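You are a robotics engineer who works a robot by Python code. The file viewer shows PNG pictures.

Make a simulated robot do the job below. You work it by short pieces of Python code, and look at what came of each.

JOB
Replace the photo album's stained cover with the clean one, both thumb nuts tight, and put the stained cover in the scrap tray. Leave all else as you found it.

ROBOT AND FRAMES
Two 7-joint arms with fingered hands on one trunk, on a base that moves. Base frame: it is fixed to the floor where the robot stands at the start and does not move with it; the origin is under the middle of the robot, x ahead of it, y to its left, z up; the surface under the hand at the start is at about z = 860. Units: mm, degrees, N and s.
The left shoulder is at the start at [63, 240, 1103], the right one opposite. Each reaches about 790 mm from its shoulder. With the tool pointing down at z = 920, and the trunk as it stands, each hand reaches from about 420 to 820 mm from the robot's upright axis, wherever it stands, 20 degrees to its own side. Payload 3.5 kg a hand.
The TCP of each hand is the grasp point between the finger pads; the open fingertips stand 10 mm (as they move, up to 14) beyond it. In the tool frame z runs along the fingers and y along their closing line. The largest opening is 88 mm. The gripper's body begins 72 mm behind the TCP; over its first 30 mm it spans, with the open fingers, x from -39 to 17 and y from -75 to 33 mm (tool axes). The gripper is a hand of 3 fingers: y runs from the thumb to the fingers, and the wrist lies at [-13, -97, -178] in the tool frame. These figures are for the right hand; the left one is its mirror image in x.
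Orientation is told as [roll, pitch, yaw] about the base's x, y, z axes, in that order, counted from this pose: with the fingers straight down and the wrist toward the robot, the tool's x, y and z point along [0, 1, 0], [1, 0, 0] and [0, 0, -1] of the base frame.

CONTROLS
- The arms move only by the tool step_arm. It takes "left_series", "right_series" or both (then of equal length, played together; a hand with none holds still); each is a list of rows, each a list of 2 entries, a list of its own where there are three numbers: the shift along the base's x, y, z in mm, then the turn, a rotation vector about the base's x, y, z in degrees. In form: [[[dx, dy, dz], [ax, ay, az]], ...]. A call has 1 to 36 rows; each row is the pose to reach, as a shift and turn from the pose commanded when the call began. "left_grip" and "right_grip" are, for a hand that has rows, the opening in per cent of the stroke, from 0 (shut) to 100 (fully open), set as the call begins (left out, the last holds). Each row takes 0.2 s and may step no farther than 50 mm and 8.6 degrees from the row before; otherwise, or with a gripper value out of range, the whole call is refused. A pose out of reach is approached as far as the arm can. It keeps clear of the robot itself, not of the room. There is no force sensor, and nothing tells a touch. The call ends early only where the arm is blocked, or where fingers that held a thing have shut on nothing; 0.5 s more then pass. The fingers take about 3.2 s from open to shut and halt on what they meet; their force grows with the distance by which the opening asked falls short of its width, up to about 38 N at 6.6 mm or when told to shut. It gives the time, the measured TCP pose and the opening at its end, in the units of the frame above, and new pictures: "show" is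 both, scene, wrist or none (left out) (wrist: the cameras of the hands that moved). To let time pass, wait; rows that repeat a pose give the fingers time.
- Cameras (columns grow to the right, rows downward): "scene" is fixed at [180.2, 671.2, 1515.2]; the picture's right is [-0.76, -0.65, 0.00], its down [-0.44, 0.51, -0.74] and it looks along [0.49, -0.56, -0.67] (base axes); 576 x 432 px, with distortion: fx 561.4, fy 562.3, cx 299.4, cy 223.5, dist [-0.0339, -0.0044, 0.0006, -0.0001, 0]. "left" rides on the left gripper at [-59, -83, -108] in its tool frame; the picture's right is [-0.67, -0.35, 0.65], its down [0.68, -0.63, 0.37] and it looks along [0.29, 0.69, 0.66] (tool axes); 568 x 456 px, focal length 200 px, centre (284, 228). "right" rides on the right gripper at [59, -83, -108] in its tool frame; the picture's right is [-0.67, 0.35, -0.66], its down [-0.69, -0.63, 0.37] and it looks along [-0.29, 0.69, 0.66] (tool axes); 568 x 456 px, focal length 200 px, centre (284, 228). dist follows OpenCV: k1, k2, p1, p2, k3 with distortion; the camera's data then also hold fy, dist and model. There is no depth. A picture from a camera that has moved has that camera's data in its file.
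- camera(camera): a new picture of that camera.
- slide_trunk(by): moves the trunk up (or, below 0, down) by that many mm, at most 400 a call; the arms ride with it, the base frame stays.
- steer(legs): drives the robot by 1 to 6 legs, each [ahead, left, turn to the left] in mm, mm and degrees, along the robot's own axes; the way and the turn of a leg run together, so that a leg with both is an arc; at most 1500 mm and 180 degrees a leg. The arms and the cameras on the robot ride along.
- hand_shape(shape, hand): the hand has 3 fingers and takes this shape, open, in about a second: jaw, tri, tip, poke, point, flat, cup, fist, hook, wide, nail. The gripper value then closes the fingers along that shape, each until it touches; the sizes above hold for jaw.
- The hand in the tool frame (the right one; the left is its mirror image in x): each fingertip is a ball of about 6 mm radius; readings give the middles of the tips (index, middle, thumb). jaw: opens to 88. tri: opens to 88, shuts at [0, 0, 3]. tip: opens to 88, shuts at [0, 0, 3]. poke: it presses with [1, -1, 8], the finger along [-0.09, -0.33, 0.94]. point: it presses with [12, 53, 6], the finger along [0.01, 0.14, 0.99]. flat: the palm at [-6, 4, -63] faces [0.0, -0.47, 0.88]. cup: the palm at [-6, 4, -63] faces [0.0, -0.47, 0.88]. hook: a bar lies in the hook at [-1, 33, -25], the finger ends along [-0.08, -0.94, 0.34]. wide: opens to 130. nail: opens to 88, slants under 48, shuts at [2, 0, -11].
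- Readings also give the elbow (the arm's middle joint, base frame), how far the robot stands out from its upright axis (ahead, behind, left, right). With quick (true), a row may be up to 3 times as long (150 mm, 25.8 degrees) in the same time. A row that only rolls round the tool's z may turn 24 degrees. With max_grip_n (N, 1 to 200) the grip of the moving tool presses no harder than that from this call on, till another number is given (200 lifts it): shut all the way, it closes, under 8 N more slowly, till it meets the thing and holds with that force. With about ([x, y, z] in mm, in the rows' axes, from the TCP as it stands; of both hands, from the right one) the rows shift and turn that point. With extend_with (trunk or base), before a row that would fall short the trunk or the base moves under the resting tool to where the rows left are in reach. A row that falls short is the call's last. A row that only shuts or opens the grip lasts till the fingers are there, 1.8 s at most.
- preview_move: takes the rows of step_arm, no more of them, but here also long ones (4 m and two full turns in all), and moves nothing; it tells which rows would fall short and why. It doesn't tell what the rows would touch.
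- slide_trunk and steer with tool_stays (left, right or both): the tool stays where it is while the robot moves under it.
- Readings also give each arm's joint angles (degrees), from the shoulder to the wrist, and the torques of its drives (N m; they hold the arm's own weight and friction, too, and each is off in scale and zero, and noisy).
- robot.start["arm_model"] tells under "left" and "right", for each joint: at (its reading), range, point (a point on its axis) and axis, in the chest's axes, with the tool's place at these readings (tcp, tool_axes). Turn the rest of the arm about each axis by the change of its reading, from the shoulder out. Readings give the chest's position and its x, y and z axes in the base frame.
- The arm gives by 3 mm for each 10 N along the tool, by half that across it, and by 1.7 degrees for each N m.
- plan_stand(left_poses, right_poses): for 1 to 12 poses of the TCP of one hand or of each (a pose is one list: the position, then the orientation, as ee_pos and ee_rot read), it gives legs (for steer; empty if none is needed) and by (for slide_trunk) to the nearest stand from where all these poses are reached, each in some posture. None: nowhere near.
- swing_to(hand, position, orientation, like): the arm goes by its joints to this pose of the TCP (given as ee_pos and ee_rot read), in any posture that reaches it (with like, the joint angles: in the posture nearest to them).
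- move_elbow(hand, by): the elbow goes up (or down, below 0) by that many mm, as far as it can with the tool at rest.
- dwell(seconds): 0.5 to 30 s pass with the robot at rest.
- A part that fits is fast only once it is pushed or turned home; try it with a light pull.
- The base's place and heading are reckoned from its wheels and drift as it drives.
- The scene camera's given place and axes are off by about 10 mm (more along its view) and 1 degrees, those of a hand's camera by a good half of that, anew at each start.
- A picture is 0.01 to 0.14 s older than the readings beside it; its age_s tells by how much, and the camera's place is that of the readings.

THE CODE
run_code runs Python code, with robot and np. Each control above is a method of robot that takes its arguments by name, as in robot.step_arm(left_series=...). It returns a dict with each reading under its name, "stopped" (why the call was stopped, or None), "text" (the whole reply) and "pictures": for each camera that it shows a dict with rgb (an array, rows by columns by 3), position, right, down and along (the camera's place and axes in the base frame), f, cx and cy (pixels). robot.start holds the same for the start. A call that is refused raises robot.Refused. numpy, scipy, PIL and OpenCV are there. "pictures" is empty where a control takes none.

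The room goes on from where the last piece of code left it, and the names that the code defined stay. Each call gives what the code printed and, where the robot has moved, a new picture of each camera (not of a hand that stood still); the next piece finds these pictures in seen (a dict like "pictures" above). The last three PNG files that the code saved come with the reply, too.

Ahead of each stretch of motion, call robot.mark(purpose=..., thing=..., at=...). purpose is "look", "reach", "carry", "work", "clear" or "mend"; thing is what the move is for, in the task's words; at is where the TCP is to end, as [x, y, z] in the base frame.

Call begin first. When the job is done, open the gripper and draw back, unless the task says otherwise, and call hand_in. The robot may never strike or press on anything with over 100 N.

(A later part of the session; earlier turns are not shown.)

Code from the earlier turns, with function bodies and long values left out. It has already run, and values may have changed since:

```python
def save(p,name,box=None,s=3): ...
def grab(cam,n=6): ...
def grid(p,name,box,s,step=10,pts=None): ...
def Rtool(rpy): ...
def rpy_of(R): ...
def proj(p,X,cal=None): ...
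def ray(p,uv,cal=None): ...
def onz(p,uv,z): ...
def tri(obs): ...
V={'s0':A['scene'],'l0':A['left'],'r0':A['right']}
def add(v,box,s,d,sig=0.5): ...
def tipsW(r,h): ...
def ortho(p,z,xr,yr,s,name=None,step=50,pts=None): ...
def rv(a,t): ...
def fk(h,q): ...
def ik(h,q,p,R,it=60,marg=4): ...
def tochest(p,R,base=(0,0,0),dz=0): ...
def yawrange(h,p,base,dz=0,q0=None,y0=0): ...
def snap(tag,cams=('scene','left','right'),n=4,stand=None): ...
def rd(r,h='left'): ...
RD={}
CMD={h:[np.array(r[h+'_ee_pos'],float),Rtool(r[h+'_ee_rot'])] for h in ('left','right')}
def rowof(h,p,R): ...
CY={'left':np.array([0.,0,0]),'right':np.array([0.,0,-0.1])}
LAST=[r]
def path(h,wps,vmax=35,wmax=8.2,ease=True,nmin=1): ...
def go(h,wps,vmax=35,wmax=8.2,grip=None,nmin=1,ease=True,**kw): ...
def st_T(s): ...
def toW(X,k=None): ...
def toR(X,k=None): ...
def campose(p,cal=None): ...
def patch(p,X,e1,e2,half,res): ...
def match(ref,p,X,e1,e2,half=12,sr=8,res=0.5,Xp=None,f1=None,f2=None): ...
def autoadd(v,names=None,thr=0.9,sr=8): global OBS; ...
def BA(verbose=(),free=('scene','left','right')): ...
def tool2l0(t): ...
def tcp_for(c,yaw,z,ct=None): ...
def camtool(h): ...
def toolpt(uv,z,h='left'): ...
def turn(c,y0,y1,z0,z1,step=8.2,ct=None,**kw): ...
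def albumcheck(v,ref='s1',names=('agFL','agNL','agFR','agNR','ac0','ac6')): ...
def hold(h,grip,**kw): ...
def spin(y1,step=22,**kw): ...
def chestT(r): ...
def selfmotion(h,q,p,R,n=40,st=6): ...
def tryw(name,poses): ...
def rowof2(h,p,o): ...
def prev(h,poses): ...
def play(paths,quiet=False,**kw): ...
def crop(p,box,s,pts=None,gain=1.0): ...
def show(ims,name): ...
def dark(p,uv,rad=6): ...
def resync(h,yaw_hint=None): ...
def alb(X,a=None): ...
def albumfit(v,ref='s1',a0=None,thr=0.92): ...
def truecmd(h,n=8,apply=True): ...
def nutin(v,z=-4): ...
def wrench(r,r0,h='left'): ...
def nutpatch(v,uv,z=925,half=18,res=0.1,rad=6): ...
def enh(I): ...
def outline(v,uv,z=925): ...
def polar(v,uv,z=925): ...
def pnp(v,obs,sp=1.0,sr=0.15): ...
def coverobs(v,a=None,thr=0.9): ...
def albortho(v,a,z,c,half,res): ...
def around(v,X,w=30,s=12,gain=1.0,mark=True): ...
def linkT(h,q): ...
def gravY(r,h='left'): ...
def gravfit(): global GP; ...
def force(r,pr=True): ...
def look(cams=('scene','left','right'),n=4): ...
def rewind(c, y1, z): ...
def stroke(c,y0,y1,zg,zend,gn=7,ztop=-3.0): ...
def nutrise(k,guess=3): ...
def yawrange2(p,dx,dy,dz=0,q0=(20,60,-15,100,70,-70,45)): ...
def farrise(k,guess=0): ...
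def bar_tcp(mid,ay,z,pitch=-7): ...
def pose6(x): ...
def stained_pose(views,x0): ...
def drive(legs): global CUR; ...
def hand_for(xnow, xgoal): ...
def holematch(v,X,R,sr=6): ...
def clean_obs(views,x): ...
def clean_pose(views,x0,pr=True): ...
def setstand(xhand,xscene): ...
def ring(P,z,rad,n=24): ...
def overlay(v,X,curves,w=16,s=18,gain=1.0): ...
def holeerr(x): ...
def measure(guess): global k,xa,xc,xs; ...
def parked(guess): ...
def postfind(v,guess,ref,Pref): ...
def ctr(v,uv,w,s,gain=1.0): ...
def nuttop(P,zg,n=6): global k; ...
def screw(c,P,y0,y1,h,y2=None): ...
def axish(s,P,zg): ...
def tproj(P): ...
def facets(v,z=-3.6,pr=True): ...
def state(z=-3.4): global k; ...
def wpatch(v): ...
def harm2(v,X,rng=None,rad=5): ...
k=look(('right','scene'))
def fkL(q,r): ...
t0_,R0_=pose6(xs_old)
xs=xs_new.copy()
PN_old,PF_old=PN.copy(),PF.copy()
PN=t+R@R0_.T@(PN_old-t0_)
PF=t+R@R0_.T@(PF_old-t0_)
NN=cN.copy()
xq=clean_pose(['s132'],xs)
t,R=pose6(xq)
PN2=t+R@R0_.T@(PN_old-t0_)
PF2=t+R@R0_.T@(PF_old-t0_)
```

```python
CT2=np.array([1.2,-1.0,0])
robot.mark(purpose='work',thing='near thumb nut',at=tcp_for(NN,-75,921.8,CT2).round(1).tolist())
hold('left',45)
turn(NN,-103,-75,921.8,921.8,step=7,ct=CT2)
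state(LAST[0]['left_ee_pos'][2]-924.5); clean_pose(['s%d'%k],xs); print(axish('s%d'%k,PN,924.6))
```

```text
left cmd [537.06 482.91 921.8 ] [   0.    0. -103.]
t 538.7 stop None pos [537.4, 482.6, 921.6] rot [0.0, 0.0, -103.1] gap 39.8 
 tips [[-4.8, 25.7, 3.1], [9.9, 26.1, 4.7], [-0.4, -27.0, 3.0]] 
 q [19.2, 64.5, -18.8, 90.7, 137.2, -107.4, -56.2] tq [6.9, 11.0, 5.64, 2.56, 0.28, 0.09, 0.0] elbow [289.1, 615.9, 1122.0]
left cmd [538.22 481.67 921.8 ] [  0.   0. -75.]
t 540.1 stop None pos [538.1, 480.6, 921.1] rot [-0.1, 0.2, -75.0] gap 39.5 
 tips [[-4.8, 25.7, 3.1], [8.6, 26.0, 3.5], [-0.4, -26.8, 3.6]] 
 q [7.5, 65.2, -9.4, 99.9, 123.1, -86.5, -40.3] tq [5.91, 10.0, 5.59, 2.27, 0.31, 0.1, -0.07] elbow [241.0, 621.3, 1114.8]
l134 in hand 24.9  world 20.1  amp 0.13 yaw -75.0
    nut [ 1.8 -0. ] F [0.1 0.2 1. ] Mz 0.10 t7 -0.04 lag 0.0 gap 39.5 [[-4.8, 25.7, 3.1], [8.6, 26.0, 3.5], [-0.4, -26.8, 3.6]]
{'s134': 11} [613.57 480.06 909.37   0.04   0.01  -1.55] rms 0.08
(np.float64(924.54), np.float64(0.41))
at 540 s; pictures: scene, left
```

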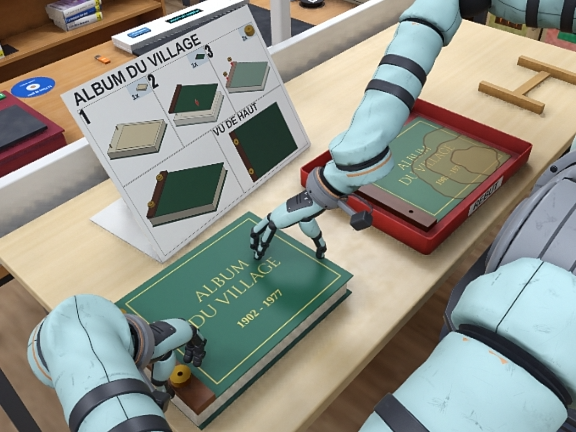

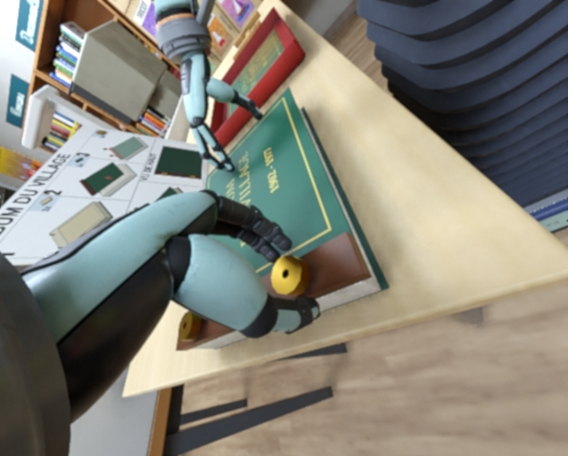

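```python
NN=NN+Rtool([0,0,-75])@np.array([1.0,0.8,0])
robot.mark(purpose='work',thing='near thumb nut',at=tcp_for(NN,-140,921.7,CT2).round(1).tolist())
go('left',[(tcp_for(NN,-75,921.7,CT2),[0,0,-75])],grip=0,max_grip_n=28)
state(LAST[0]['left_ee_pos'][2]-924.5)
```

```text
left cmd [539.39 481.16 921.7 ] [  0.   0. -75.]
t 540.9 stop None pos [540.0, 481.9, 921.6] rot [-0.1, 0.1, -75.1] gap 29.4 
 tips [[-4.8, 19.9, 2.9], [9.4, 20.1, 2.7], [-0.4, -20.6, 3.1]] 
 q [7.8, 65.1, -9.6, 99.7, 123.2, -86.6, -40.3] tq [6.15, 10.91, 5.39, 2.76, 0.27, 0.17, -0.01] elbow [243.6, 622.9, 1113.8]
l135 in hand 24.1  world 20.8  amp 0.18 yaw -75.1
    nut [ 0.4 -0.2] F [-0.2  0.8  0.7] Mz 0.00 t7 0.02 lag -0.1 gap 29.4 [[-4.8, 19.9, 2.9], [9.4, 20.1, 2.7], [-0.4, -20.6, 3.1]]
at 541 s; pictures: scene, left
```

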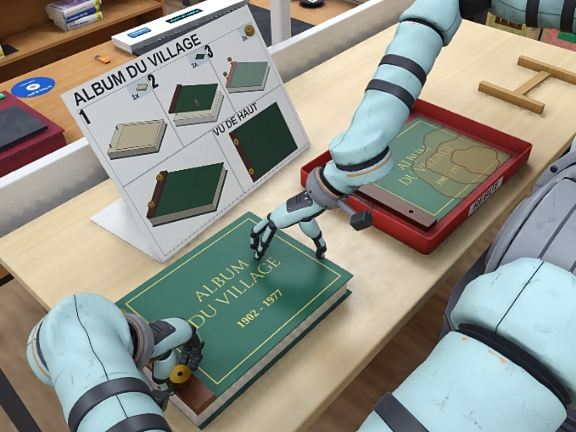

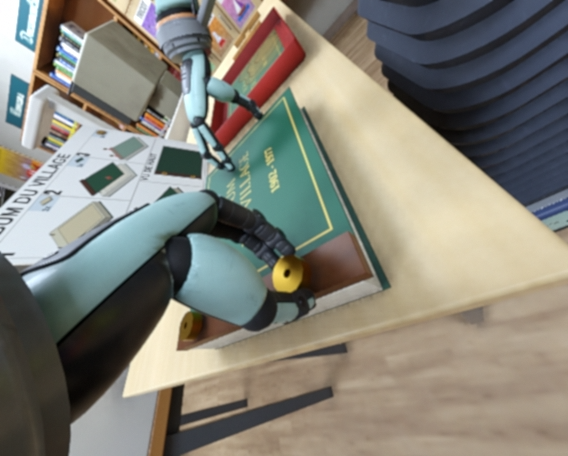

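```python
turn(NN,-75,-91,921.7,921.7,step=4.5,ct=CT2)
state(LAST[0]['left_ee_pos'][2]-924.5)
```

```text
left cmd [539.08 481.46 921.7 ] [  0.   0. -91.]
t 544.3 stop None pos [539.8, 481.4, 921.4] rot [0.1, 0.0, -91.2] gap 17.3 
 tips [[1.0, 14.8, 3.0], [10.5, 11.8, 2.5], [-4.6, -16.1, 2.3]] 
 q [14.6, 64.5, -14.5, 93.9, 131.8, -98.7, -50.2] tq [7.72, 10.3, 6.08, 2.29, 0.38, 0.21, -0.01] elbow [267.3, 619.0, 1115.0]
l136 in hand 9.1  world 19.7  amp 0.22 yaw -91.2
    nut [0.4 0.6] F [ 0.8  0.  -0.5] Mz 0.04 t7 0.02 lag -0.2 gap 17.3 [[1.0, 14.8, 3.0], [10.5, 11.8, 2.5], [-4.6, -16.1, 2.3]]
at 544 s; pictures: scene, left
```

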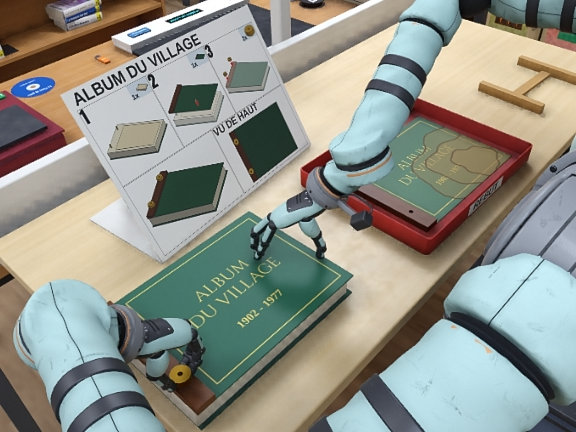

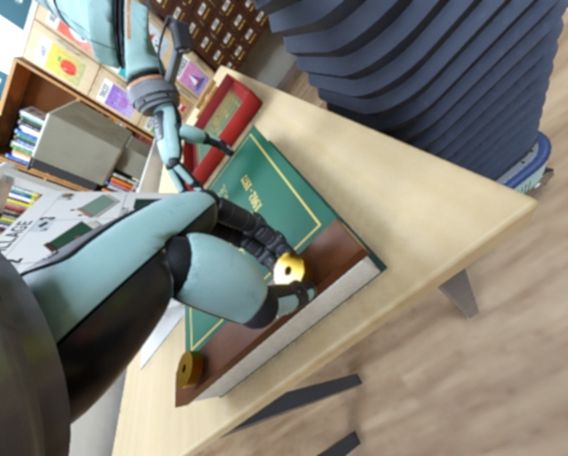

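```python
k=look(('left','scene'),6); facets('l%d'%k,-3.1)
show([crop(V[v],(245,225,325,320),6) for v in ('l135','l136','l%d'%k)],'a.png')
show([crop(V[v],(245,225,325,320),6) for v in ('l107','l108','l109')],'b.png')
show([around(v,np.r_[PN[:2],922],24,9,1.2,False) for v in ('s133','s134','s136','s%d'%k)],'c.png')
print(LAST[0]['text'])
```

```text
l137 in hand 9.5  world 19.3  amp 0.08 yaw -91.2
time_s: 544.3
left_ee_pos: [539.8, 481.4, 921.4]
left_ee_rot: [0.1, 0.0, -91.2]
left_finger_gap: 17.3
left_shape: jaw
left_fingertips: [[1.0, 14.8, 3.0], [10.5, 11.8, 2.5], [-4.6, -16.1, 2.3]]
left_joint angles: [14.6, 64.5, -14.5, 93.9, 131.8, -98.7, -50.2]
left_joint torques: [7.72, 10.3, 6.08, 2.29, 0.38, 0.21, -0.01]
left_elbow: [267.3, 619.0, 1115.0]
right_ee_pos: [586.6, 226.9, 908.6]
right_ee_rot: [0.1, -1.3, 40.2]
right_finger_gap: 78.1
right_shape: jaw
right_fingertips: [[5.2, 49.2, 2.0], [-8.9, 50.0, 3.3], [1.1, -45.3, 0.1]]
right_joint angles: [94.2, 16.7, -107.7, 94.9, -154.8, 50.9, -102.7]
right_joint torques: [6.87, 1.12, -0.46, -0.17, 1.32, 0.58, -0.08]
right_elbow: [519.4, -83.8, 1250.8]
left joints allow a turn about the tool's z of: [190.0, -210.0]
trunk travel left (down, up): [-319.0, 136.0]
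robot x, y, heading: [172.2, 109.2, 0.5]
stands out: [476.0, 262.0, 576.0, 300.0]
chest position: [156.6, 113.1, 1243.5]
chest axes: [[0.9986, 0.0103, -0.0514], [-0.0104, 0.9999, -0.0016], [0.0514, 0.0021, 0.9987]]
at 547 s; pictures: a.png, b.png, c.png
```

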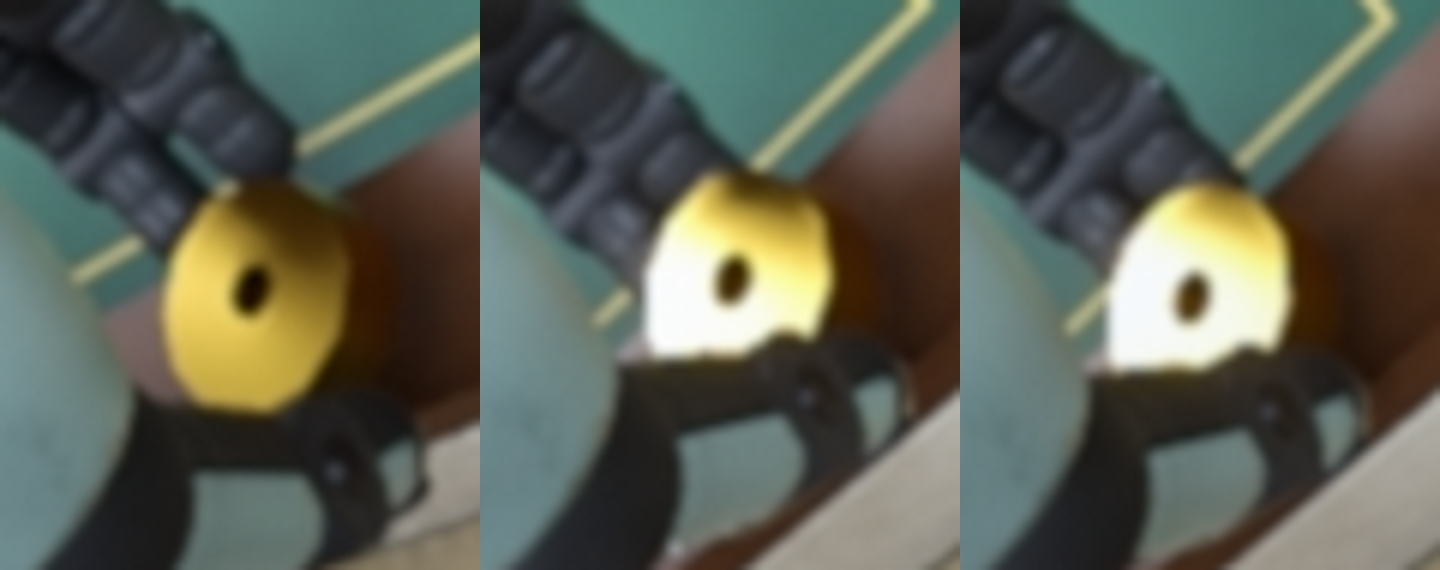

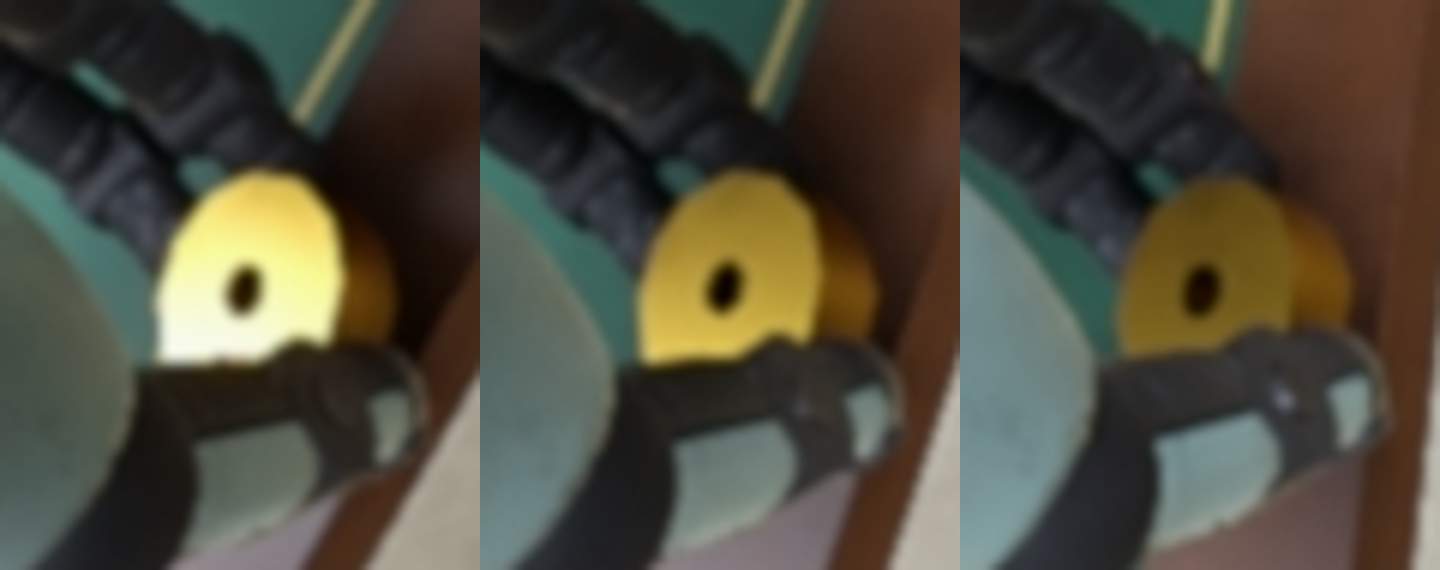

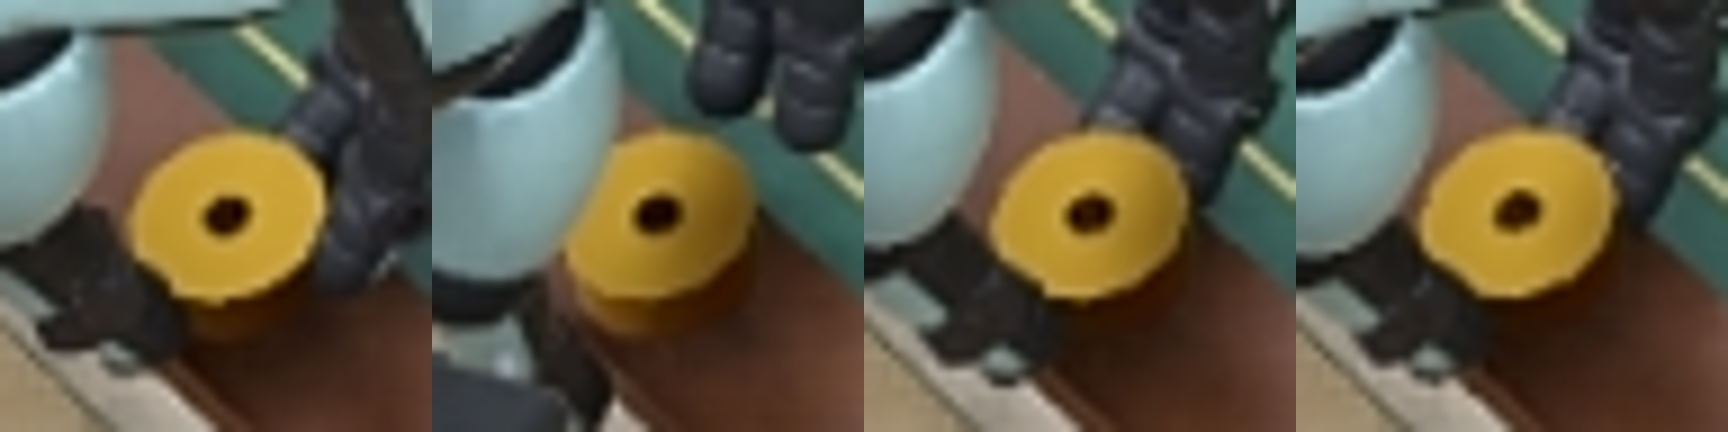

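```python
def peek(z=-3.1):
    global k
    k=look(('left','scene'),3); v='l%d'%k; ph=facets(v,z); print('   nut',toolpt(dark(V[v],dark(V[v],(285,273),9)),z)[:2],'cam',V[v]['position'])
peek(); import time; time.sleep(1); peek()
print(V['l136']['position'],V['l137']['position'])
clean_pose(['s%d'%k],xs)
show([crop(V[v],(245,225,325,320),6) for v in ('l137','l138','l139')],'a.png')
```

```text
l138 in hand 11.5  world 17.3  amp 0.13 yaw -91.2
   nut [4.19 0.7 ] cam [ 480.1  565.8 1028.1]
l139 in hand 23.8  world 5.0  amp 0.20 yaw -91.2
   nut [4.44 1.68] cam [ 480.2  565.8 1028.8]
[ 481.9  566.5 1028.4] [ 480.2  566.6 1028.6]
{'s139': 10} [614.28 479.99 909.67   0.1   -0.04  -1.69] rms 0.07
at 550 s; pictures: a.png
```

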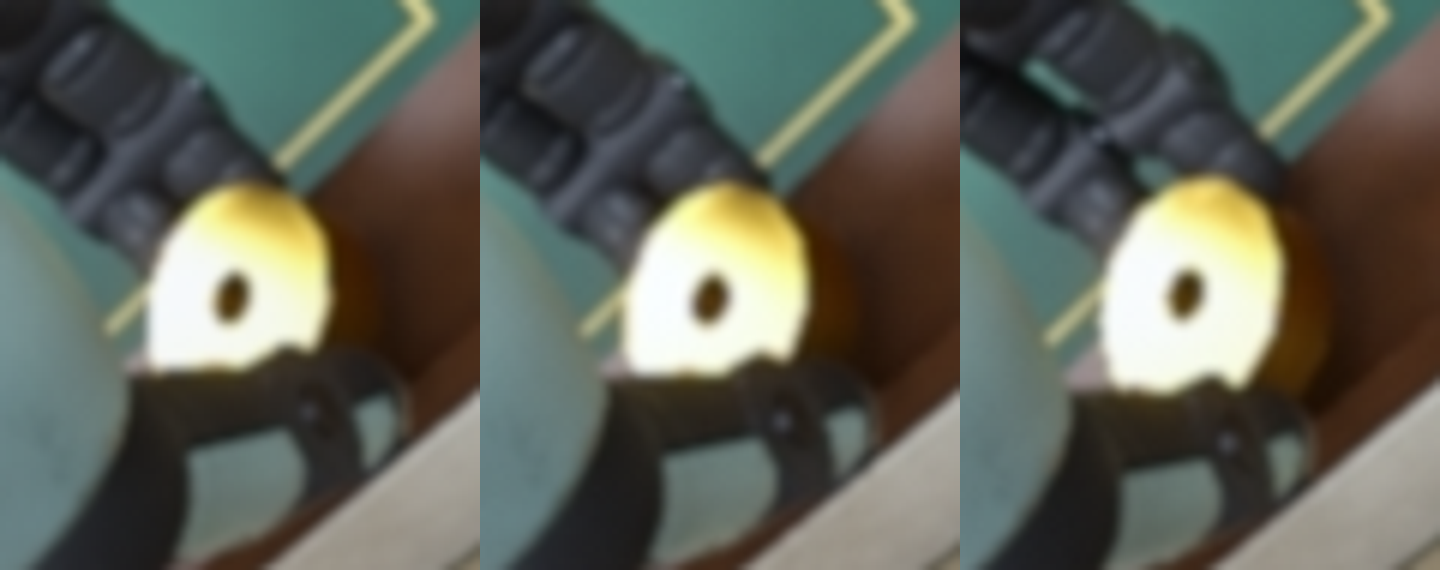

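```python
def nutR(v,z=924.5):
    rr=RD[int(v[1:])]; Rt=Rtool(rr['left_ee_rot']); tcp=np.array(V[v]['position'])-Rt@np.array([-59,-83,-108.])
    return tcp+Rt@toolpt(dark(V[v],dark(V[v],(285,273),9)),tcp[2]-z)
NN=np.r_[540.2,482.8,925]
turn(NN,-91,-126,921.7,921.6,step=5,ct=np.array([2.5,0,0]),max_grip_n=12,left_grip=0)
state(LAST[0]['left_ee_pos'][2]-924.5)
for v in ['l130','l132','l134','l135','l136','l139','l%d'%k]: print(v,nutR(v))
```

```text
left cmd [538.18 484.27 921.6 ] [   0.    0. -126.]
t 553.9 stop None pos [539.4, 482.6, 920.6] rot [0.2, 0.2, -125.8] gap 20.0 
 tips [[-5.4, 15.9, 3.1], [10.3, 13.8, 3.5], [-2.7, -16.7, 3.3]] 
 q [28.3, 62.9, -27.2, 85.6, 145.1, -124.0, -65.0] tq [7.42, 11.35, 5.29, 1.72, -0.11, -0.49, -0.1] elbow [325.0, 603.2, 1123.1]
l140 in hand 22.7  world 1.5  amp 0.13 yaw -125.8
    nut [2.3 0.4] F [-2.9 -1.2  0.4] Mz 0.11 t7 -0.07 lag 0.2 gap 20.0 [[-5.4, 15.9, 3.1], [10.3, 13.8, 3.5], [-2.7, -16.7, 3.3]]
l130 [538.82 483.22 924.5 ]
l132 [539.99 480.73 924.5 ]
l134 [539.41 480.61 924.5 ]
l135 [539.4  481.17 924.5 ]
l136 [539.23 482.31 924.5 ]
l139 [541.74 480.18 924.51]
l140 [539.96 481.99 924.51]
at 554 s; pictures: scene, left
```

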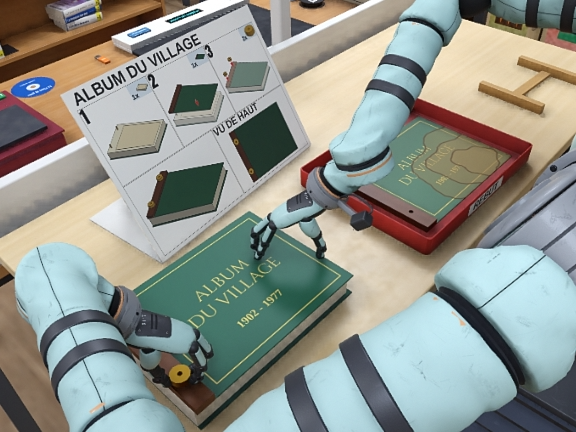

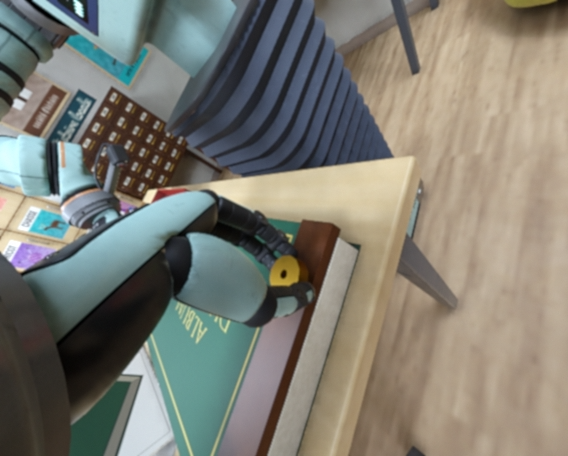

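```python
CT3=np.array([2.3,0,0])
turn(NN,-126,-141,921.6,921.6,step=5,ct=CT3,max_grip_n=16,left_grip=0)
state(LAST[0]['left_ee_pos'][2]-924.5); print(nutR('l%d'%k))
```

```text
left cmd [538.75 484.59 921.6 ] [   0.    0. -141.]
t 557.0 stop None pos [539.6, 485.2, 920.8] rot [0.2, -0.1, -140.5] gap 19.5 
 tips [[-6.1, 15.0, 2.1], [9.0, 14.7, 2.5], [-2.5, -16.3, 2.5]] 
 q [33.7, 62.0, -33.3, 83.5, 149.6, -133.8, -69.9] tq [10.51, 9.34, 5.79, 2.93, 0.41, 0.13, -0.38] elbow [344.4, 596.3, 1132.0]
l141 in hand 17.1  world 22.4  amp 0.14 yaw -140.5
    nut [3.1 0.7] F [ 2.4 -0.1 -0.5] Mz 0.33 t7 -0.35 lag 0.5 gap 19.5 [[-6.1, 15.0, 2.1], [9.0, 14.7, 2.5], [-2.5, -16.3, 2.5]]
[540.51 482.24 924.51]
at 557 s; pictures: scene, left
```

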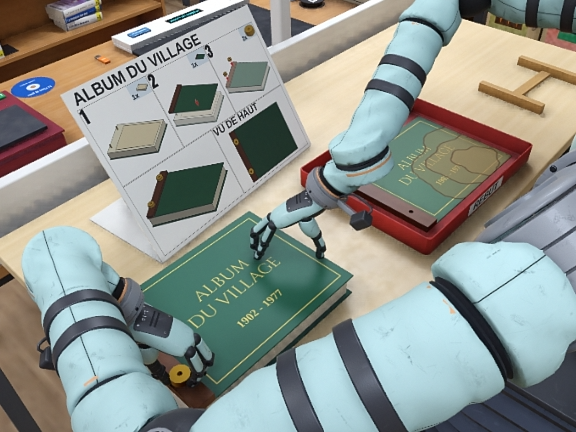

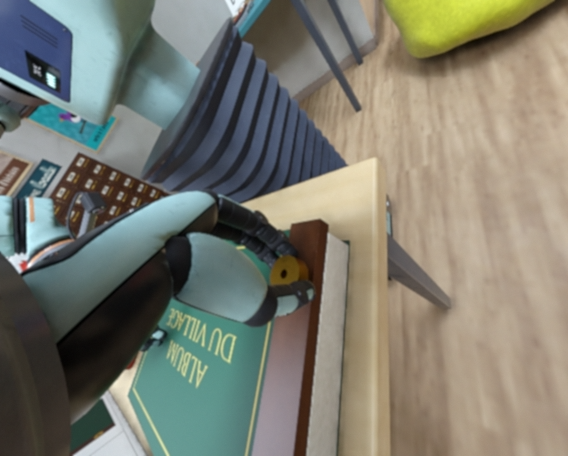

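```python
turn(NN,-141,-154,921.6,921.6,step=4.5,ct=CT3,max_grip_n=28,left_grip=0)
ph,tp,F,M=state(LAST[0]['left_ee_pos'][2]-924.5)
```

```text
left cmd [539.19 484.87 921.6 ] [   0.    0. -154.]
t 560.2 stop None pos [536.9, 491.4, 920.4] rot [-0.1, 0.1, -153.7] gap 16.5 
 tips [[-6.2, 6.7, 0.2], [9.4, 16.9, 3.2], [0.8, -12.7, 1.2]] 
 q [37.5, 61.8, -38.4, 83.2, 152.3, -141.5, -74.4] tq [13.56, 2.25, 7.2, 4.79, 1.49, 1.99, -0.6] elbow [353.9, 595.5, 1135.8]
l142 in hand 6.5  world 19.8  amp 0.18 yaw -153.7
    nut [9.7 1.5] F [16.5 -2.6  2.9] Mz 0.24 t7 -0.57 lag 0.3 gap 16.5 [[-6.2, 6.7, 0.2], [9.4, 16.9, 3.2], [0.8, -12.7, 1.2]]
at 560 s; pictures: scene, left
```

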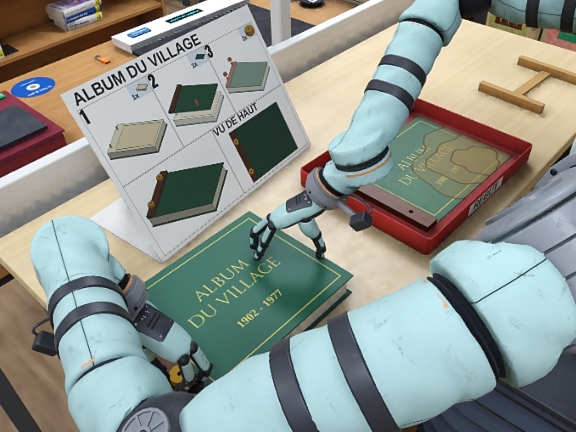

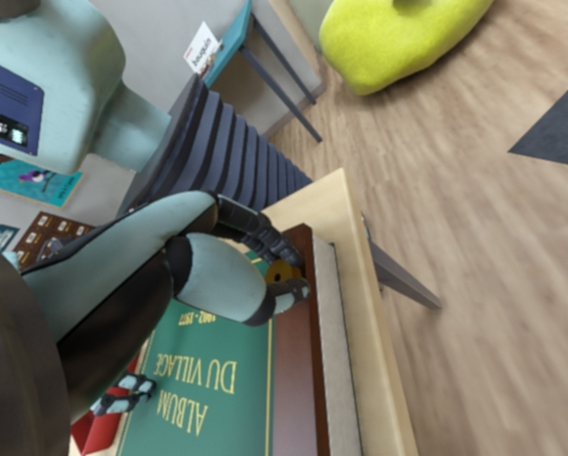

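```python
robot.mark(purpose='clear',thing='near thumb nut',at=CMD['left'][0].round(1).tolist())
hold('left',50)
ph,tp,F,M=state(LAST[0]['left_ee_pos'][2]-924.5); print(nutR('l%d'%k)); clean_pose(['s%d'%k],xs); clean_pose(['l%d'%k],xs)
show([crop(V[v],(245,225,325,320),6,gain=1.6) for v in ('l141','l142','l%d'%k)],'a.png')
```

```text
left cmd [539.19 484.87 921.6 ] [   0.    0. -154.]
t 561.9 stop None pos [540.0, 485.3, 921.4] rot [0.1, 0.1, -154.0] gap 45.2 
 tips [[-5.1, 28.5, 3.2], [8.6, 28.6, 3.6], [0.3, -29.4, 2.6]] 
 q [37.7, 61.4, -38.5, 83.2, 152.3, -141.5, -74.4] tq [9.64, 9.32, 5.38, 1.76, 0.14, 0.01, -0.03] elbow [357.2, 591.2, 1134.5]
l143 in hand 3.6  world 22.4  amp 0.17 yaw -154.0
    nut [3.5 1.8] F [-0.1 -0.1  0.5] Mz -0.00 t7 -0.00 lag 0.0 gap 45.2 [[-5.1, 28.5, 3.2], [8.6, 28.6, 3.6], [0.3, -29.4, 2.6]]
[538.74 481.02 924.5 ]
{'s143': 10} [613.93 480.17 909.97   0.07  -0.07  -1.67] rms 0.06
Traceback (most recent call last):
  File "code127", line 3, in <module>
    ph,tp,F,M=state(LAST[0]['left_ee_pos'][2]-924.5); print(nutR('l%d'%k)); clean_pose(['s%d'%k],xs); clean_pose(['l%d'%k],xs)
                                                                                                      ~~~~~~~~~~^^^^^^^^^^^^^^
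  File "code70", line 31, in clean_pose
    s=least_squares(f,x,loss='soft_l1',f_scale=0.5); x=s.x
  File "code70", line 30, in f
    t,R=pose6(x); return np.concatenate([proj(V[v],t+R@m)-uv for v,m,uv in ob])
                         ~~~~~~~~~~~~~~^^^^^^^^^^^^^^^^^^^^^^^^^^^^^^^^^^^^^^^^
ValueError: need at least one array to concatenate
at 562 s; pictures: scene, left
```

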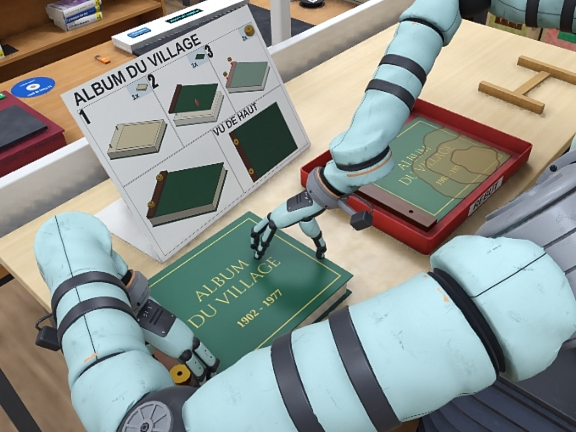

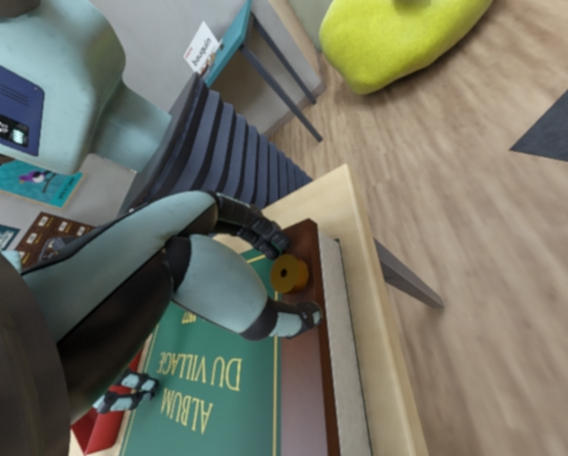

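```python
for kk,rr in RD.items():
    if kk<60 and rr is not None and 'left_ee_pos' in rr and 915<rr['left_ee_pos'][2]<935 and 'l%d'%kk in V:
        v='l%d'%kk; z=rr['left_ee_pos'][2]-924.5
        try:
            tp=toolpt(dark(V[v],dark(V[v],(285,273),9)),z); F,M=force(rr,False); t7=rr['left_joint torques'][6]-(gravY(rr)@GP)[6]
            ph=facets(v,z,False)
            print(kk,rr['time_s'],rr['left_ee_pos'],rr['left_ee_rot'][2],'nut',tp[:2].round(1),'w %.1f'%((rr['left_ee_rot'][2]+90-ph)%30),'F',F.round(1),'Mz %.2f t7 %.2f'%(M[2],t7),rr['left_finger_gap'])
        except Exception as e: print(kk,e)
show([crop(V[v],(245,225,325,320),6,gain=1.6) for v in ('l141','l142','l143')],'a.png')
show([around('s0',np.r_[542,456.5,918],24,10,1.2,False),around('s143',np.r_[PN[:2],918],24,10,1.2,False),around('s0',np.r_[677.7,457.5,918],24,10,1.2,False),around('s130',np.r_[PF[:2],918],24,10,1.2,False)],'b.png')
```

```text
5 13.2 [542.0, 458.2, 923.5] 180.0 nut [3.3 2.1] w 29.6 F [ 2.4 -0.3 -0.3] Mz 0.06 t7 -0.06 16.4
6 15.0 [540.8, 457.7, 922.1] -129.9 nut [2.8 0.6] w 10.9 F [3.4 1.4 0.6] Mz 0.01 t7 -0.08 14.2
7 23.2 [543.4, 458.7, 924.0] 150.3 nut [4.  1.2] w 25.9 F [ 4.7  1.3 -1.8] Mz -0.03 t7 -0.11 14.0
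8 23.9 [542.9, 456.2, 925.1] 150.3 nut [4.3 1.1] w 0.8 F [ 4.4 -3.  -9.8] Mz -0.06 t7 -0.02 13.7
9 26.0 [542.0, 455.3, 923.4] 150.1 nut [2.  1.3] w 25.5 F [-0.2  0.5  0.4] Mz 0.01 t7 -0.02 42.6
10 30.2 [541.7, 455.8, 923.3] 179.8 nut [1.9 1.7] w 29.6 F [-0.3  0.2 -0.3] Mz 0.02 t7 -0.02 42.6
11 34.9 [536.8, 453.8, 922.8] -106.4 nut [ 4.9 -2.8] w 17.1 F [ 2.2 -1.1  1.3] Mz -0.03 t7 -0.09 0.1
13 42.0 [561.1, 450.1, 920.8] -159.7 nut [-0.5 -0.8] w 4.3 F [-6.5 -0.2  0.5] Mz -0.03 t7 0.18 17.0
14 46.2 [560.1, 448.9, 923.6] -40.3 nut [5.4 7.5] w 4.6 F [ 2.7 -4.1  1.6] Mz -0.07 t7 -0.04 5.0
18 55.1 [566.0, 468.1, 922.2] -75.1 nut [3.8 0.4] w 12.7 F [1.  0.5 0.8] Mz 0.06 t7 -0.04 40.7
19 56.8 [565.8, 468.3, 922.0] -75.1 nut [3.7 0.8] w 13.0 F [1.8 0.7 0.1] Mz 0.08 t7 -0.07 18.6
20 58.2 [567.2, 466.6, 924.7] -34.9 nut [4.7 0.9] w 14.3 F [-1.8  1.  -6.2] Mz -0.03 t7 0.10 17.1
21 62.8 [571.9, 470.1, 924.0] 95.0 nut [5.4 0.9] w 27.8 F [-1.9 -1.9 -1.7] Mz -0.08 t7 0.15 18.1
22 65.7 [572.4, 469.9, 924.4] 95.0 nut [5.8 1.2] w 27.4 F [-2.3 -1.2 -4.3] Mz -0.01 t7 0.16 18.6
23 73.2 [565.7, 469.9, 921.9] -160.0 nut [1.8 0.2] w 29.8 F [-0.2  0.4 -0.2] Mz -0.03 t7 -0.00 43.1
24 75.2 [565.9, 470.2, 922.0] -160.0 nut [2.  0.6] w 26.2 F [-1.1 -3.  -1.6] Mz 0.02 t7 -0.00 20.1
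25 81.0 [568.0, 467.7, 923.6] -34.8 nut [3.1 0.1] w 27.2 F [-1.6  0.7 -2.4] Mz 0.03 t7 0.07 18.0
26 85.3 [571.2, 469.7, 924.8] 90.2 nut [4.6 1.1] w 28.5 F [ 1.7 -2.9 -3.4] Mz -0.02 t7 -0.02 20.1
27 94.0 [566.3, 470.0, 923.6] -154.9 nut [3.4 2.3] w 27.6 F [ 0.4 -1.   0. ] Mz 0.04 t7 -0.06 21.5
28 100.7 [571.2, 470.1, 926.4] 90.4 nut [5.4 2.4] w 23.2 F [-0.4 -2.8 -3.6] Mz -0.04 t7 0.06 19.6
29 109.2 [567.6, 470.1, 924.6] -154.8 nut [4.2 3.4] w 24.1 F [ 0.3 -1.9  0.2] Mz 0.03 t7 -0.05 17.6
30 115.9 [570.2, 470.0, 928.2] 90.2 nut [6.8 3.7] w 16.5 F [ 0.1 -3.4 -5.3] Mz -0.11 t7 0.13 18.9
31 122.6 [567.5, 470.0, 925.5] -155.1 nut [4.8 4. ] w 18.3 F [-0.5 -1.5 -0.5] Mz -0.03 t7 0.04 20.9
32 129.6 [570.0, 468.0, 929.2] 90.0 nut [6.7 5.9] w 21.2 F [ 0.1 -0.3 -0.8] Mz -0.01 t7 -0.03 18.8
38 146.8 [700.4, 457.1, 922.4] -115.0 nut [3.7 0.3] w 26.6 F [ 0.1 -0.8  0.7] Mz -0.05 t7 -0.03 42.3
39 148.4 [701.5, 456.0, 920.8] -114.9 nut [ 1.9 -1.3] w 25.8 F [-2.1  0.  -0.3] Mz 0.13 t7 -0.02 19.3
40 150.1 [700.7, 456.0, 921.1] -69.8 nut [ 2.6 -0.7] w 9.4 F [-2.   1.1 -2.7] Mz 0.01 t7 0.10 17.7
41 155.8 [704.4, 456.9, 921.4] 95.3 nut [3.  0.5] w 19.4 F [-0.3 -4.9 -0.6] Mz -0.06 t7 0.02 19.3
42 163.1 [701.4, 458.5, 921.2] -115.0 nut [ 2.1 -0.2] w 19.6 F [0.9 0.1 0.5] Mz -0.04 t7 0.01 19.6
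43 169.0 [705.3, 458.3, 922.9] 100.2 nut [3.7 1.3] w 23.5 F [ 1.2 -3.  -0.3] Mz -0.07 t7 -0.01 18.8
44 176.6 [701.4, 457.8, 921.9] -115.0 nut [2.3 1. ] w 23.3 F [ 1.  -0.6  0.8] Mz 0.02 t7 -0.04 18.5
45 182.4 [704.4, 458.4, 923.1] 100.3 nut [3.5 1.5] w 24.9 F [-0.9 -2.1 -1.1] Mz -0.12 t7 0.10 18.5
46 189.9 [702.1, 458.2, 922.3] -115.1 nut [2.8 1.4] w 27.8 F [-0.6 -0.  -1.5] Mz 0.04 t7 0.03 21.0
47 195.8 [703.8, 458.5, 923.5] 100.2 nut [3.9 1.6] w 25.0 F [ 0.1 -2.6 -1. ] Mz -0.04 t7 0.03 19.4
48 203.4 [702.2, 457.9, 923.9] -115.0 nut [3.9 2.2] w 28.7 F [ 0.3  1.1 -0.4] Mz -0.03 t7 0.04 20.4
49 209.2 [705.6, 457.5, 925.3] 100.2 nut [5.1 3.2] w 25.7 F [ 1.5 -1.1 -0.8] Mz -0.02 t7 -0.01 19.1
50 216.8 [703.0, 456.9, 923.0] -114.7 nut [3. 2.] w 27.3 F [ 0.2  0.6 -0.1] Mz -0.01 t7 -0.01 19.7
51 222.7 [704.1, 458.1, 923.2] 100.4 nut [3.9 2.2] w 24.4 F [-3.2 -2.4 -1.4] Mz -0.05 t7 0.15 20.8
52 228.9 [701.7, 458.0, 922.7] -115.0 nut [3.7 2.9] w 26.7 F [ 0.4 -1.1 -0.2] Mz 0.02 t7 -0.05 20.6
53 234.2 [705.2, 457.7, 926.6] 80.1 nut [5.  4.9] w 19.0 F [-0.7 -1.4  0.1] Mz -0.06 t7 0.03 17.9
58 246.5 [630.3, 464.3, 932.4] -94.7 nut [ 7.5 15.8] w 5.4 F [-0.5  0.3 -0.1] Mz -0.08 t7 0.06 44.4
at 562 s; pictures: a.png, b.png
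```

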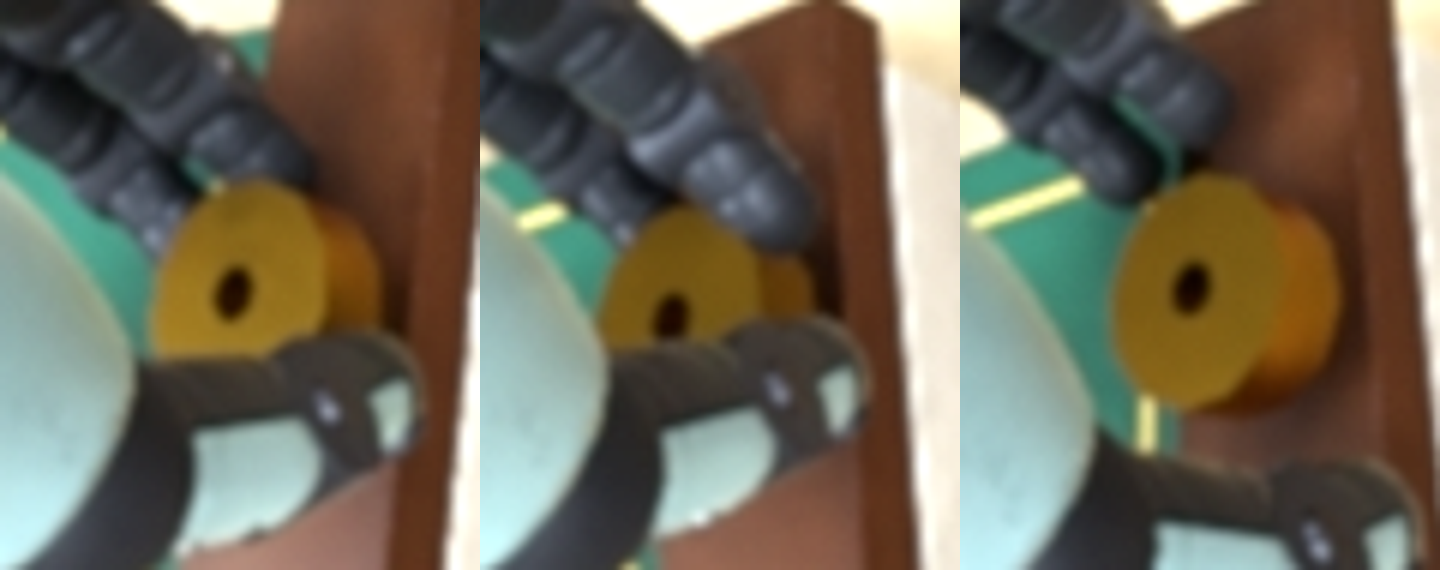

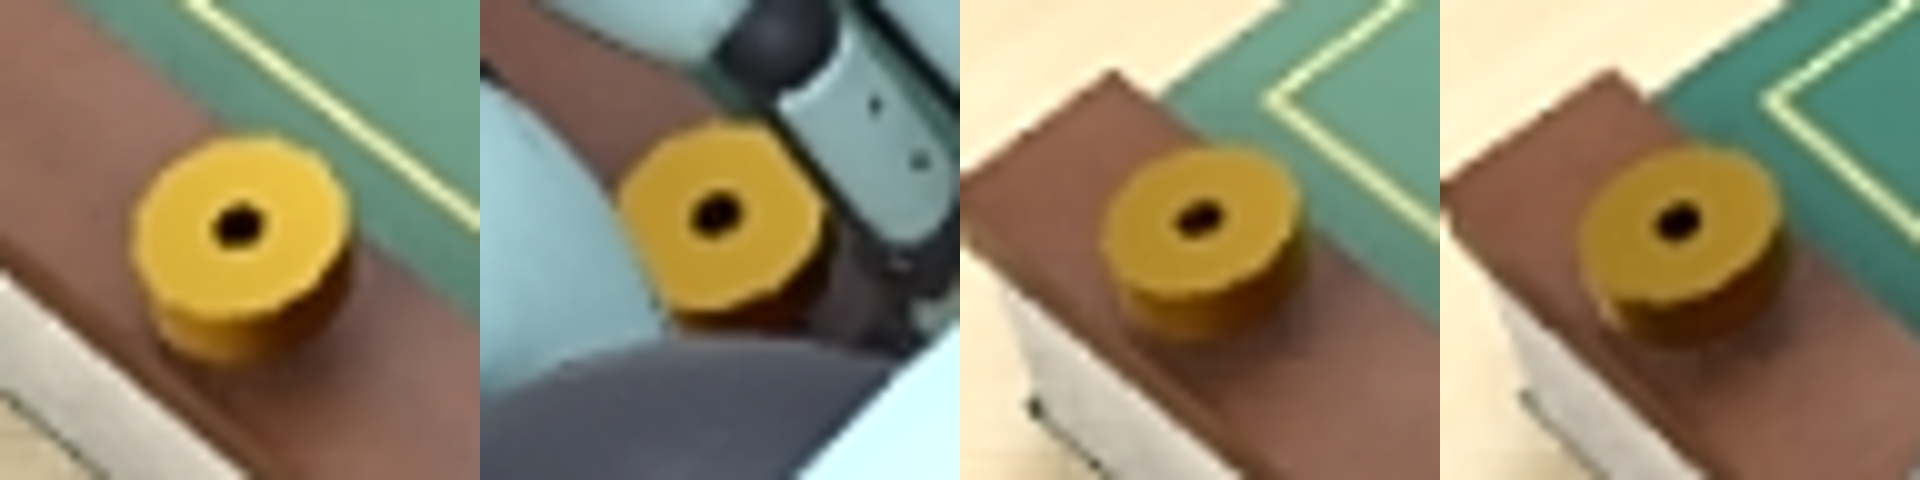

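```python
pl=CMD['left'][0].copy(); pr_=CMD['right'][0].copy()
wl=[(pl+[0,0,35],CY['left']),(pl+[-15,0,115],[0,0,-125])]
wr=[(pr_+[0,0,35],CY['right']),(pr_+[-15,-35,125],CY['right'])]
print(prev('left',wl)[:200]); print(prev('right',wr)[:200])
if prev('left',wl).startswith('every') and prev('right',wr).startswith('every'):
    robot.mark(purpose='clear',thing='photo album',at=wl[-1][0].round(1).tolist())
    play({'left':path('left',wl,22),'right':path('right',wr,22)},left_grip=100)
    k=look(n=6); save(V['l%d'%k],'a.png',s=2); save(V['r%d'%k],'b.png',s=2); save(V['s%d'%k],'c.png',s=2)
```

```text
every row is in reach
left fingertips at the last pose, as now bent (base frame): [[504.0, 465.0, 1033.0], [515.0, 457.0, 1032.0], [541.0, 509.0, 1034.0]]
every row is in reach
right fingertips at the last pose, as now bent (base frame): [[605.0, 225.0, 1026.0], [615.0, 215.0, 1023.0], [534.0, 159.0, 1025.0]]
left cmd [ 524.19  484.87 1036.6 ] [   0.    0. -125.]
t 566.4 stop None pos [523.0, 484.6, 1035.5] rot [-0.2, -0.1, -125.2] gap 83.2 
 tips [[-5.2, 48.8, 2.2], [8.7, 50.9, 4.4], [0.3, -50.1, 0.4]] 
 q [39.6, 82.1, -37.3, 96.6, 162.6, -118.9, -61.7] tq [7.69, 10.39, 6.08, 0.27, 0.21, 0.11, -0.07] elbow [308.8, 634.4, 1228.6]
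right cmd [ 570.85  190.22 1027.  ] [ 0.  0. 40.]
t 566.4 stop None pos [570.4, 189.7, 1027.9] rot [0.2, -0.1, 40.0] gap 82.0 
 tips [[5.2, 49.2, 2.0], [-9.1, 50.3, 4.0], [0.3, -50.2, 1.2]] 
 q [109.0, 30.8, -103.5, 112.7, -140.3, 53.8, -107.5] tq [12.29, 3.23, 5.11, -1.9, -0.25, -0.11, 0.03] elbow [509.3, -134.8, 1354.0]
at 567 s; pictures: scene, right, left, a.png, b.png, c.png
```

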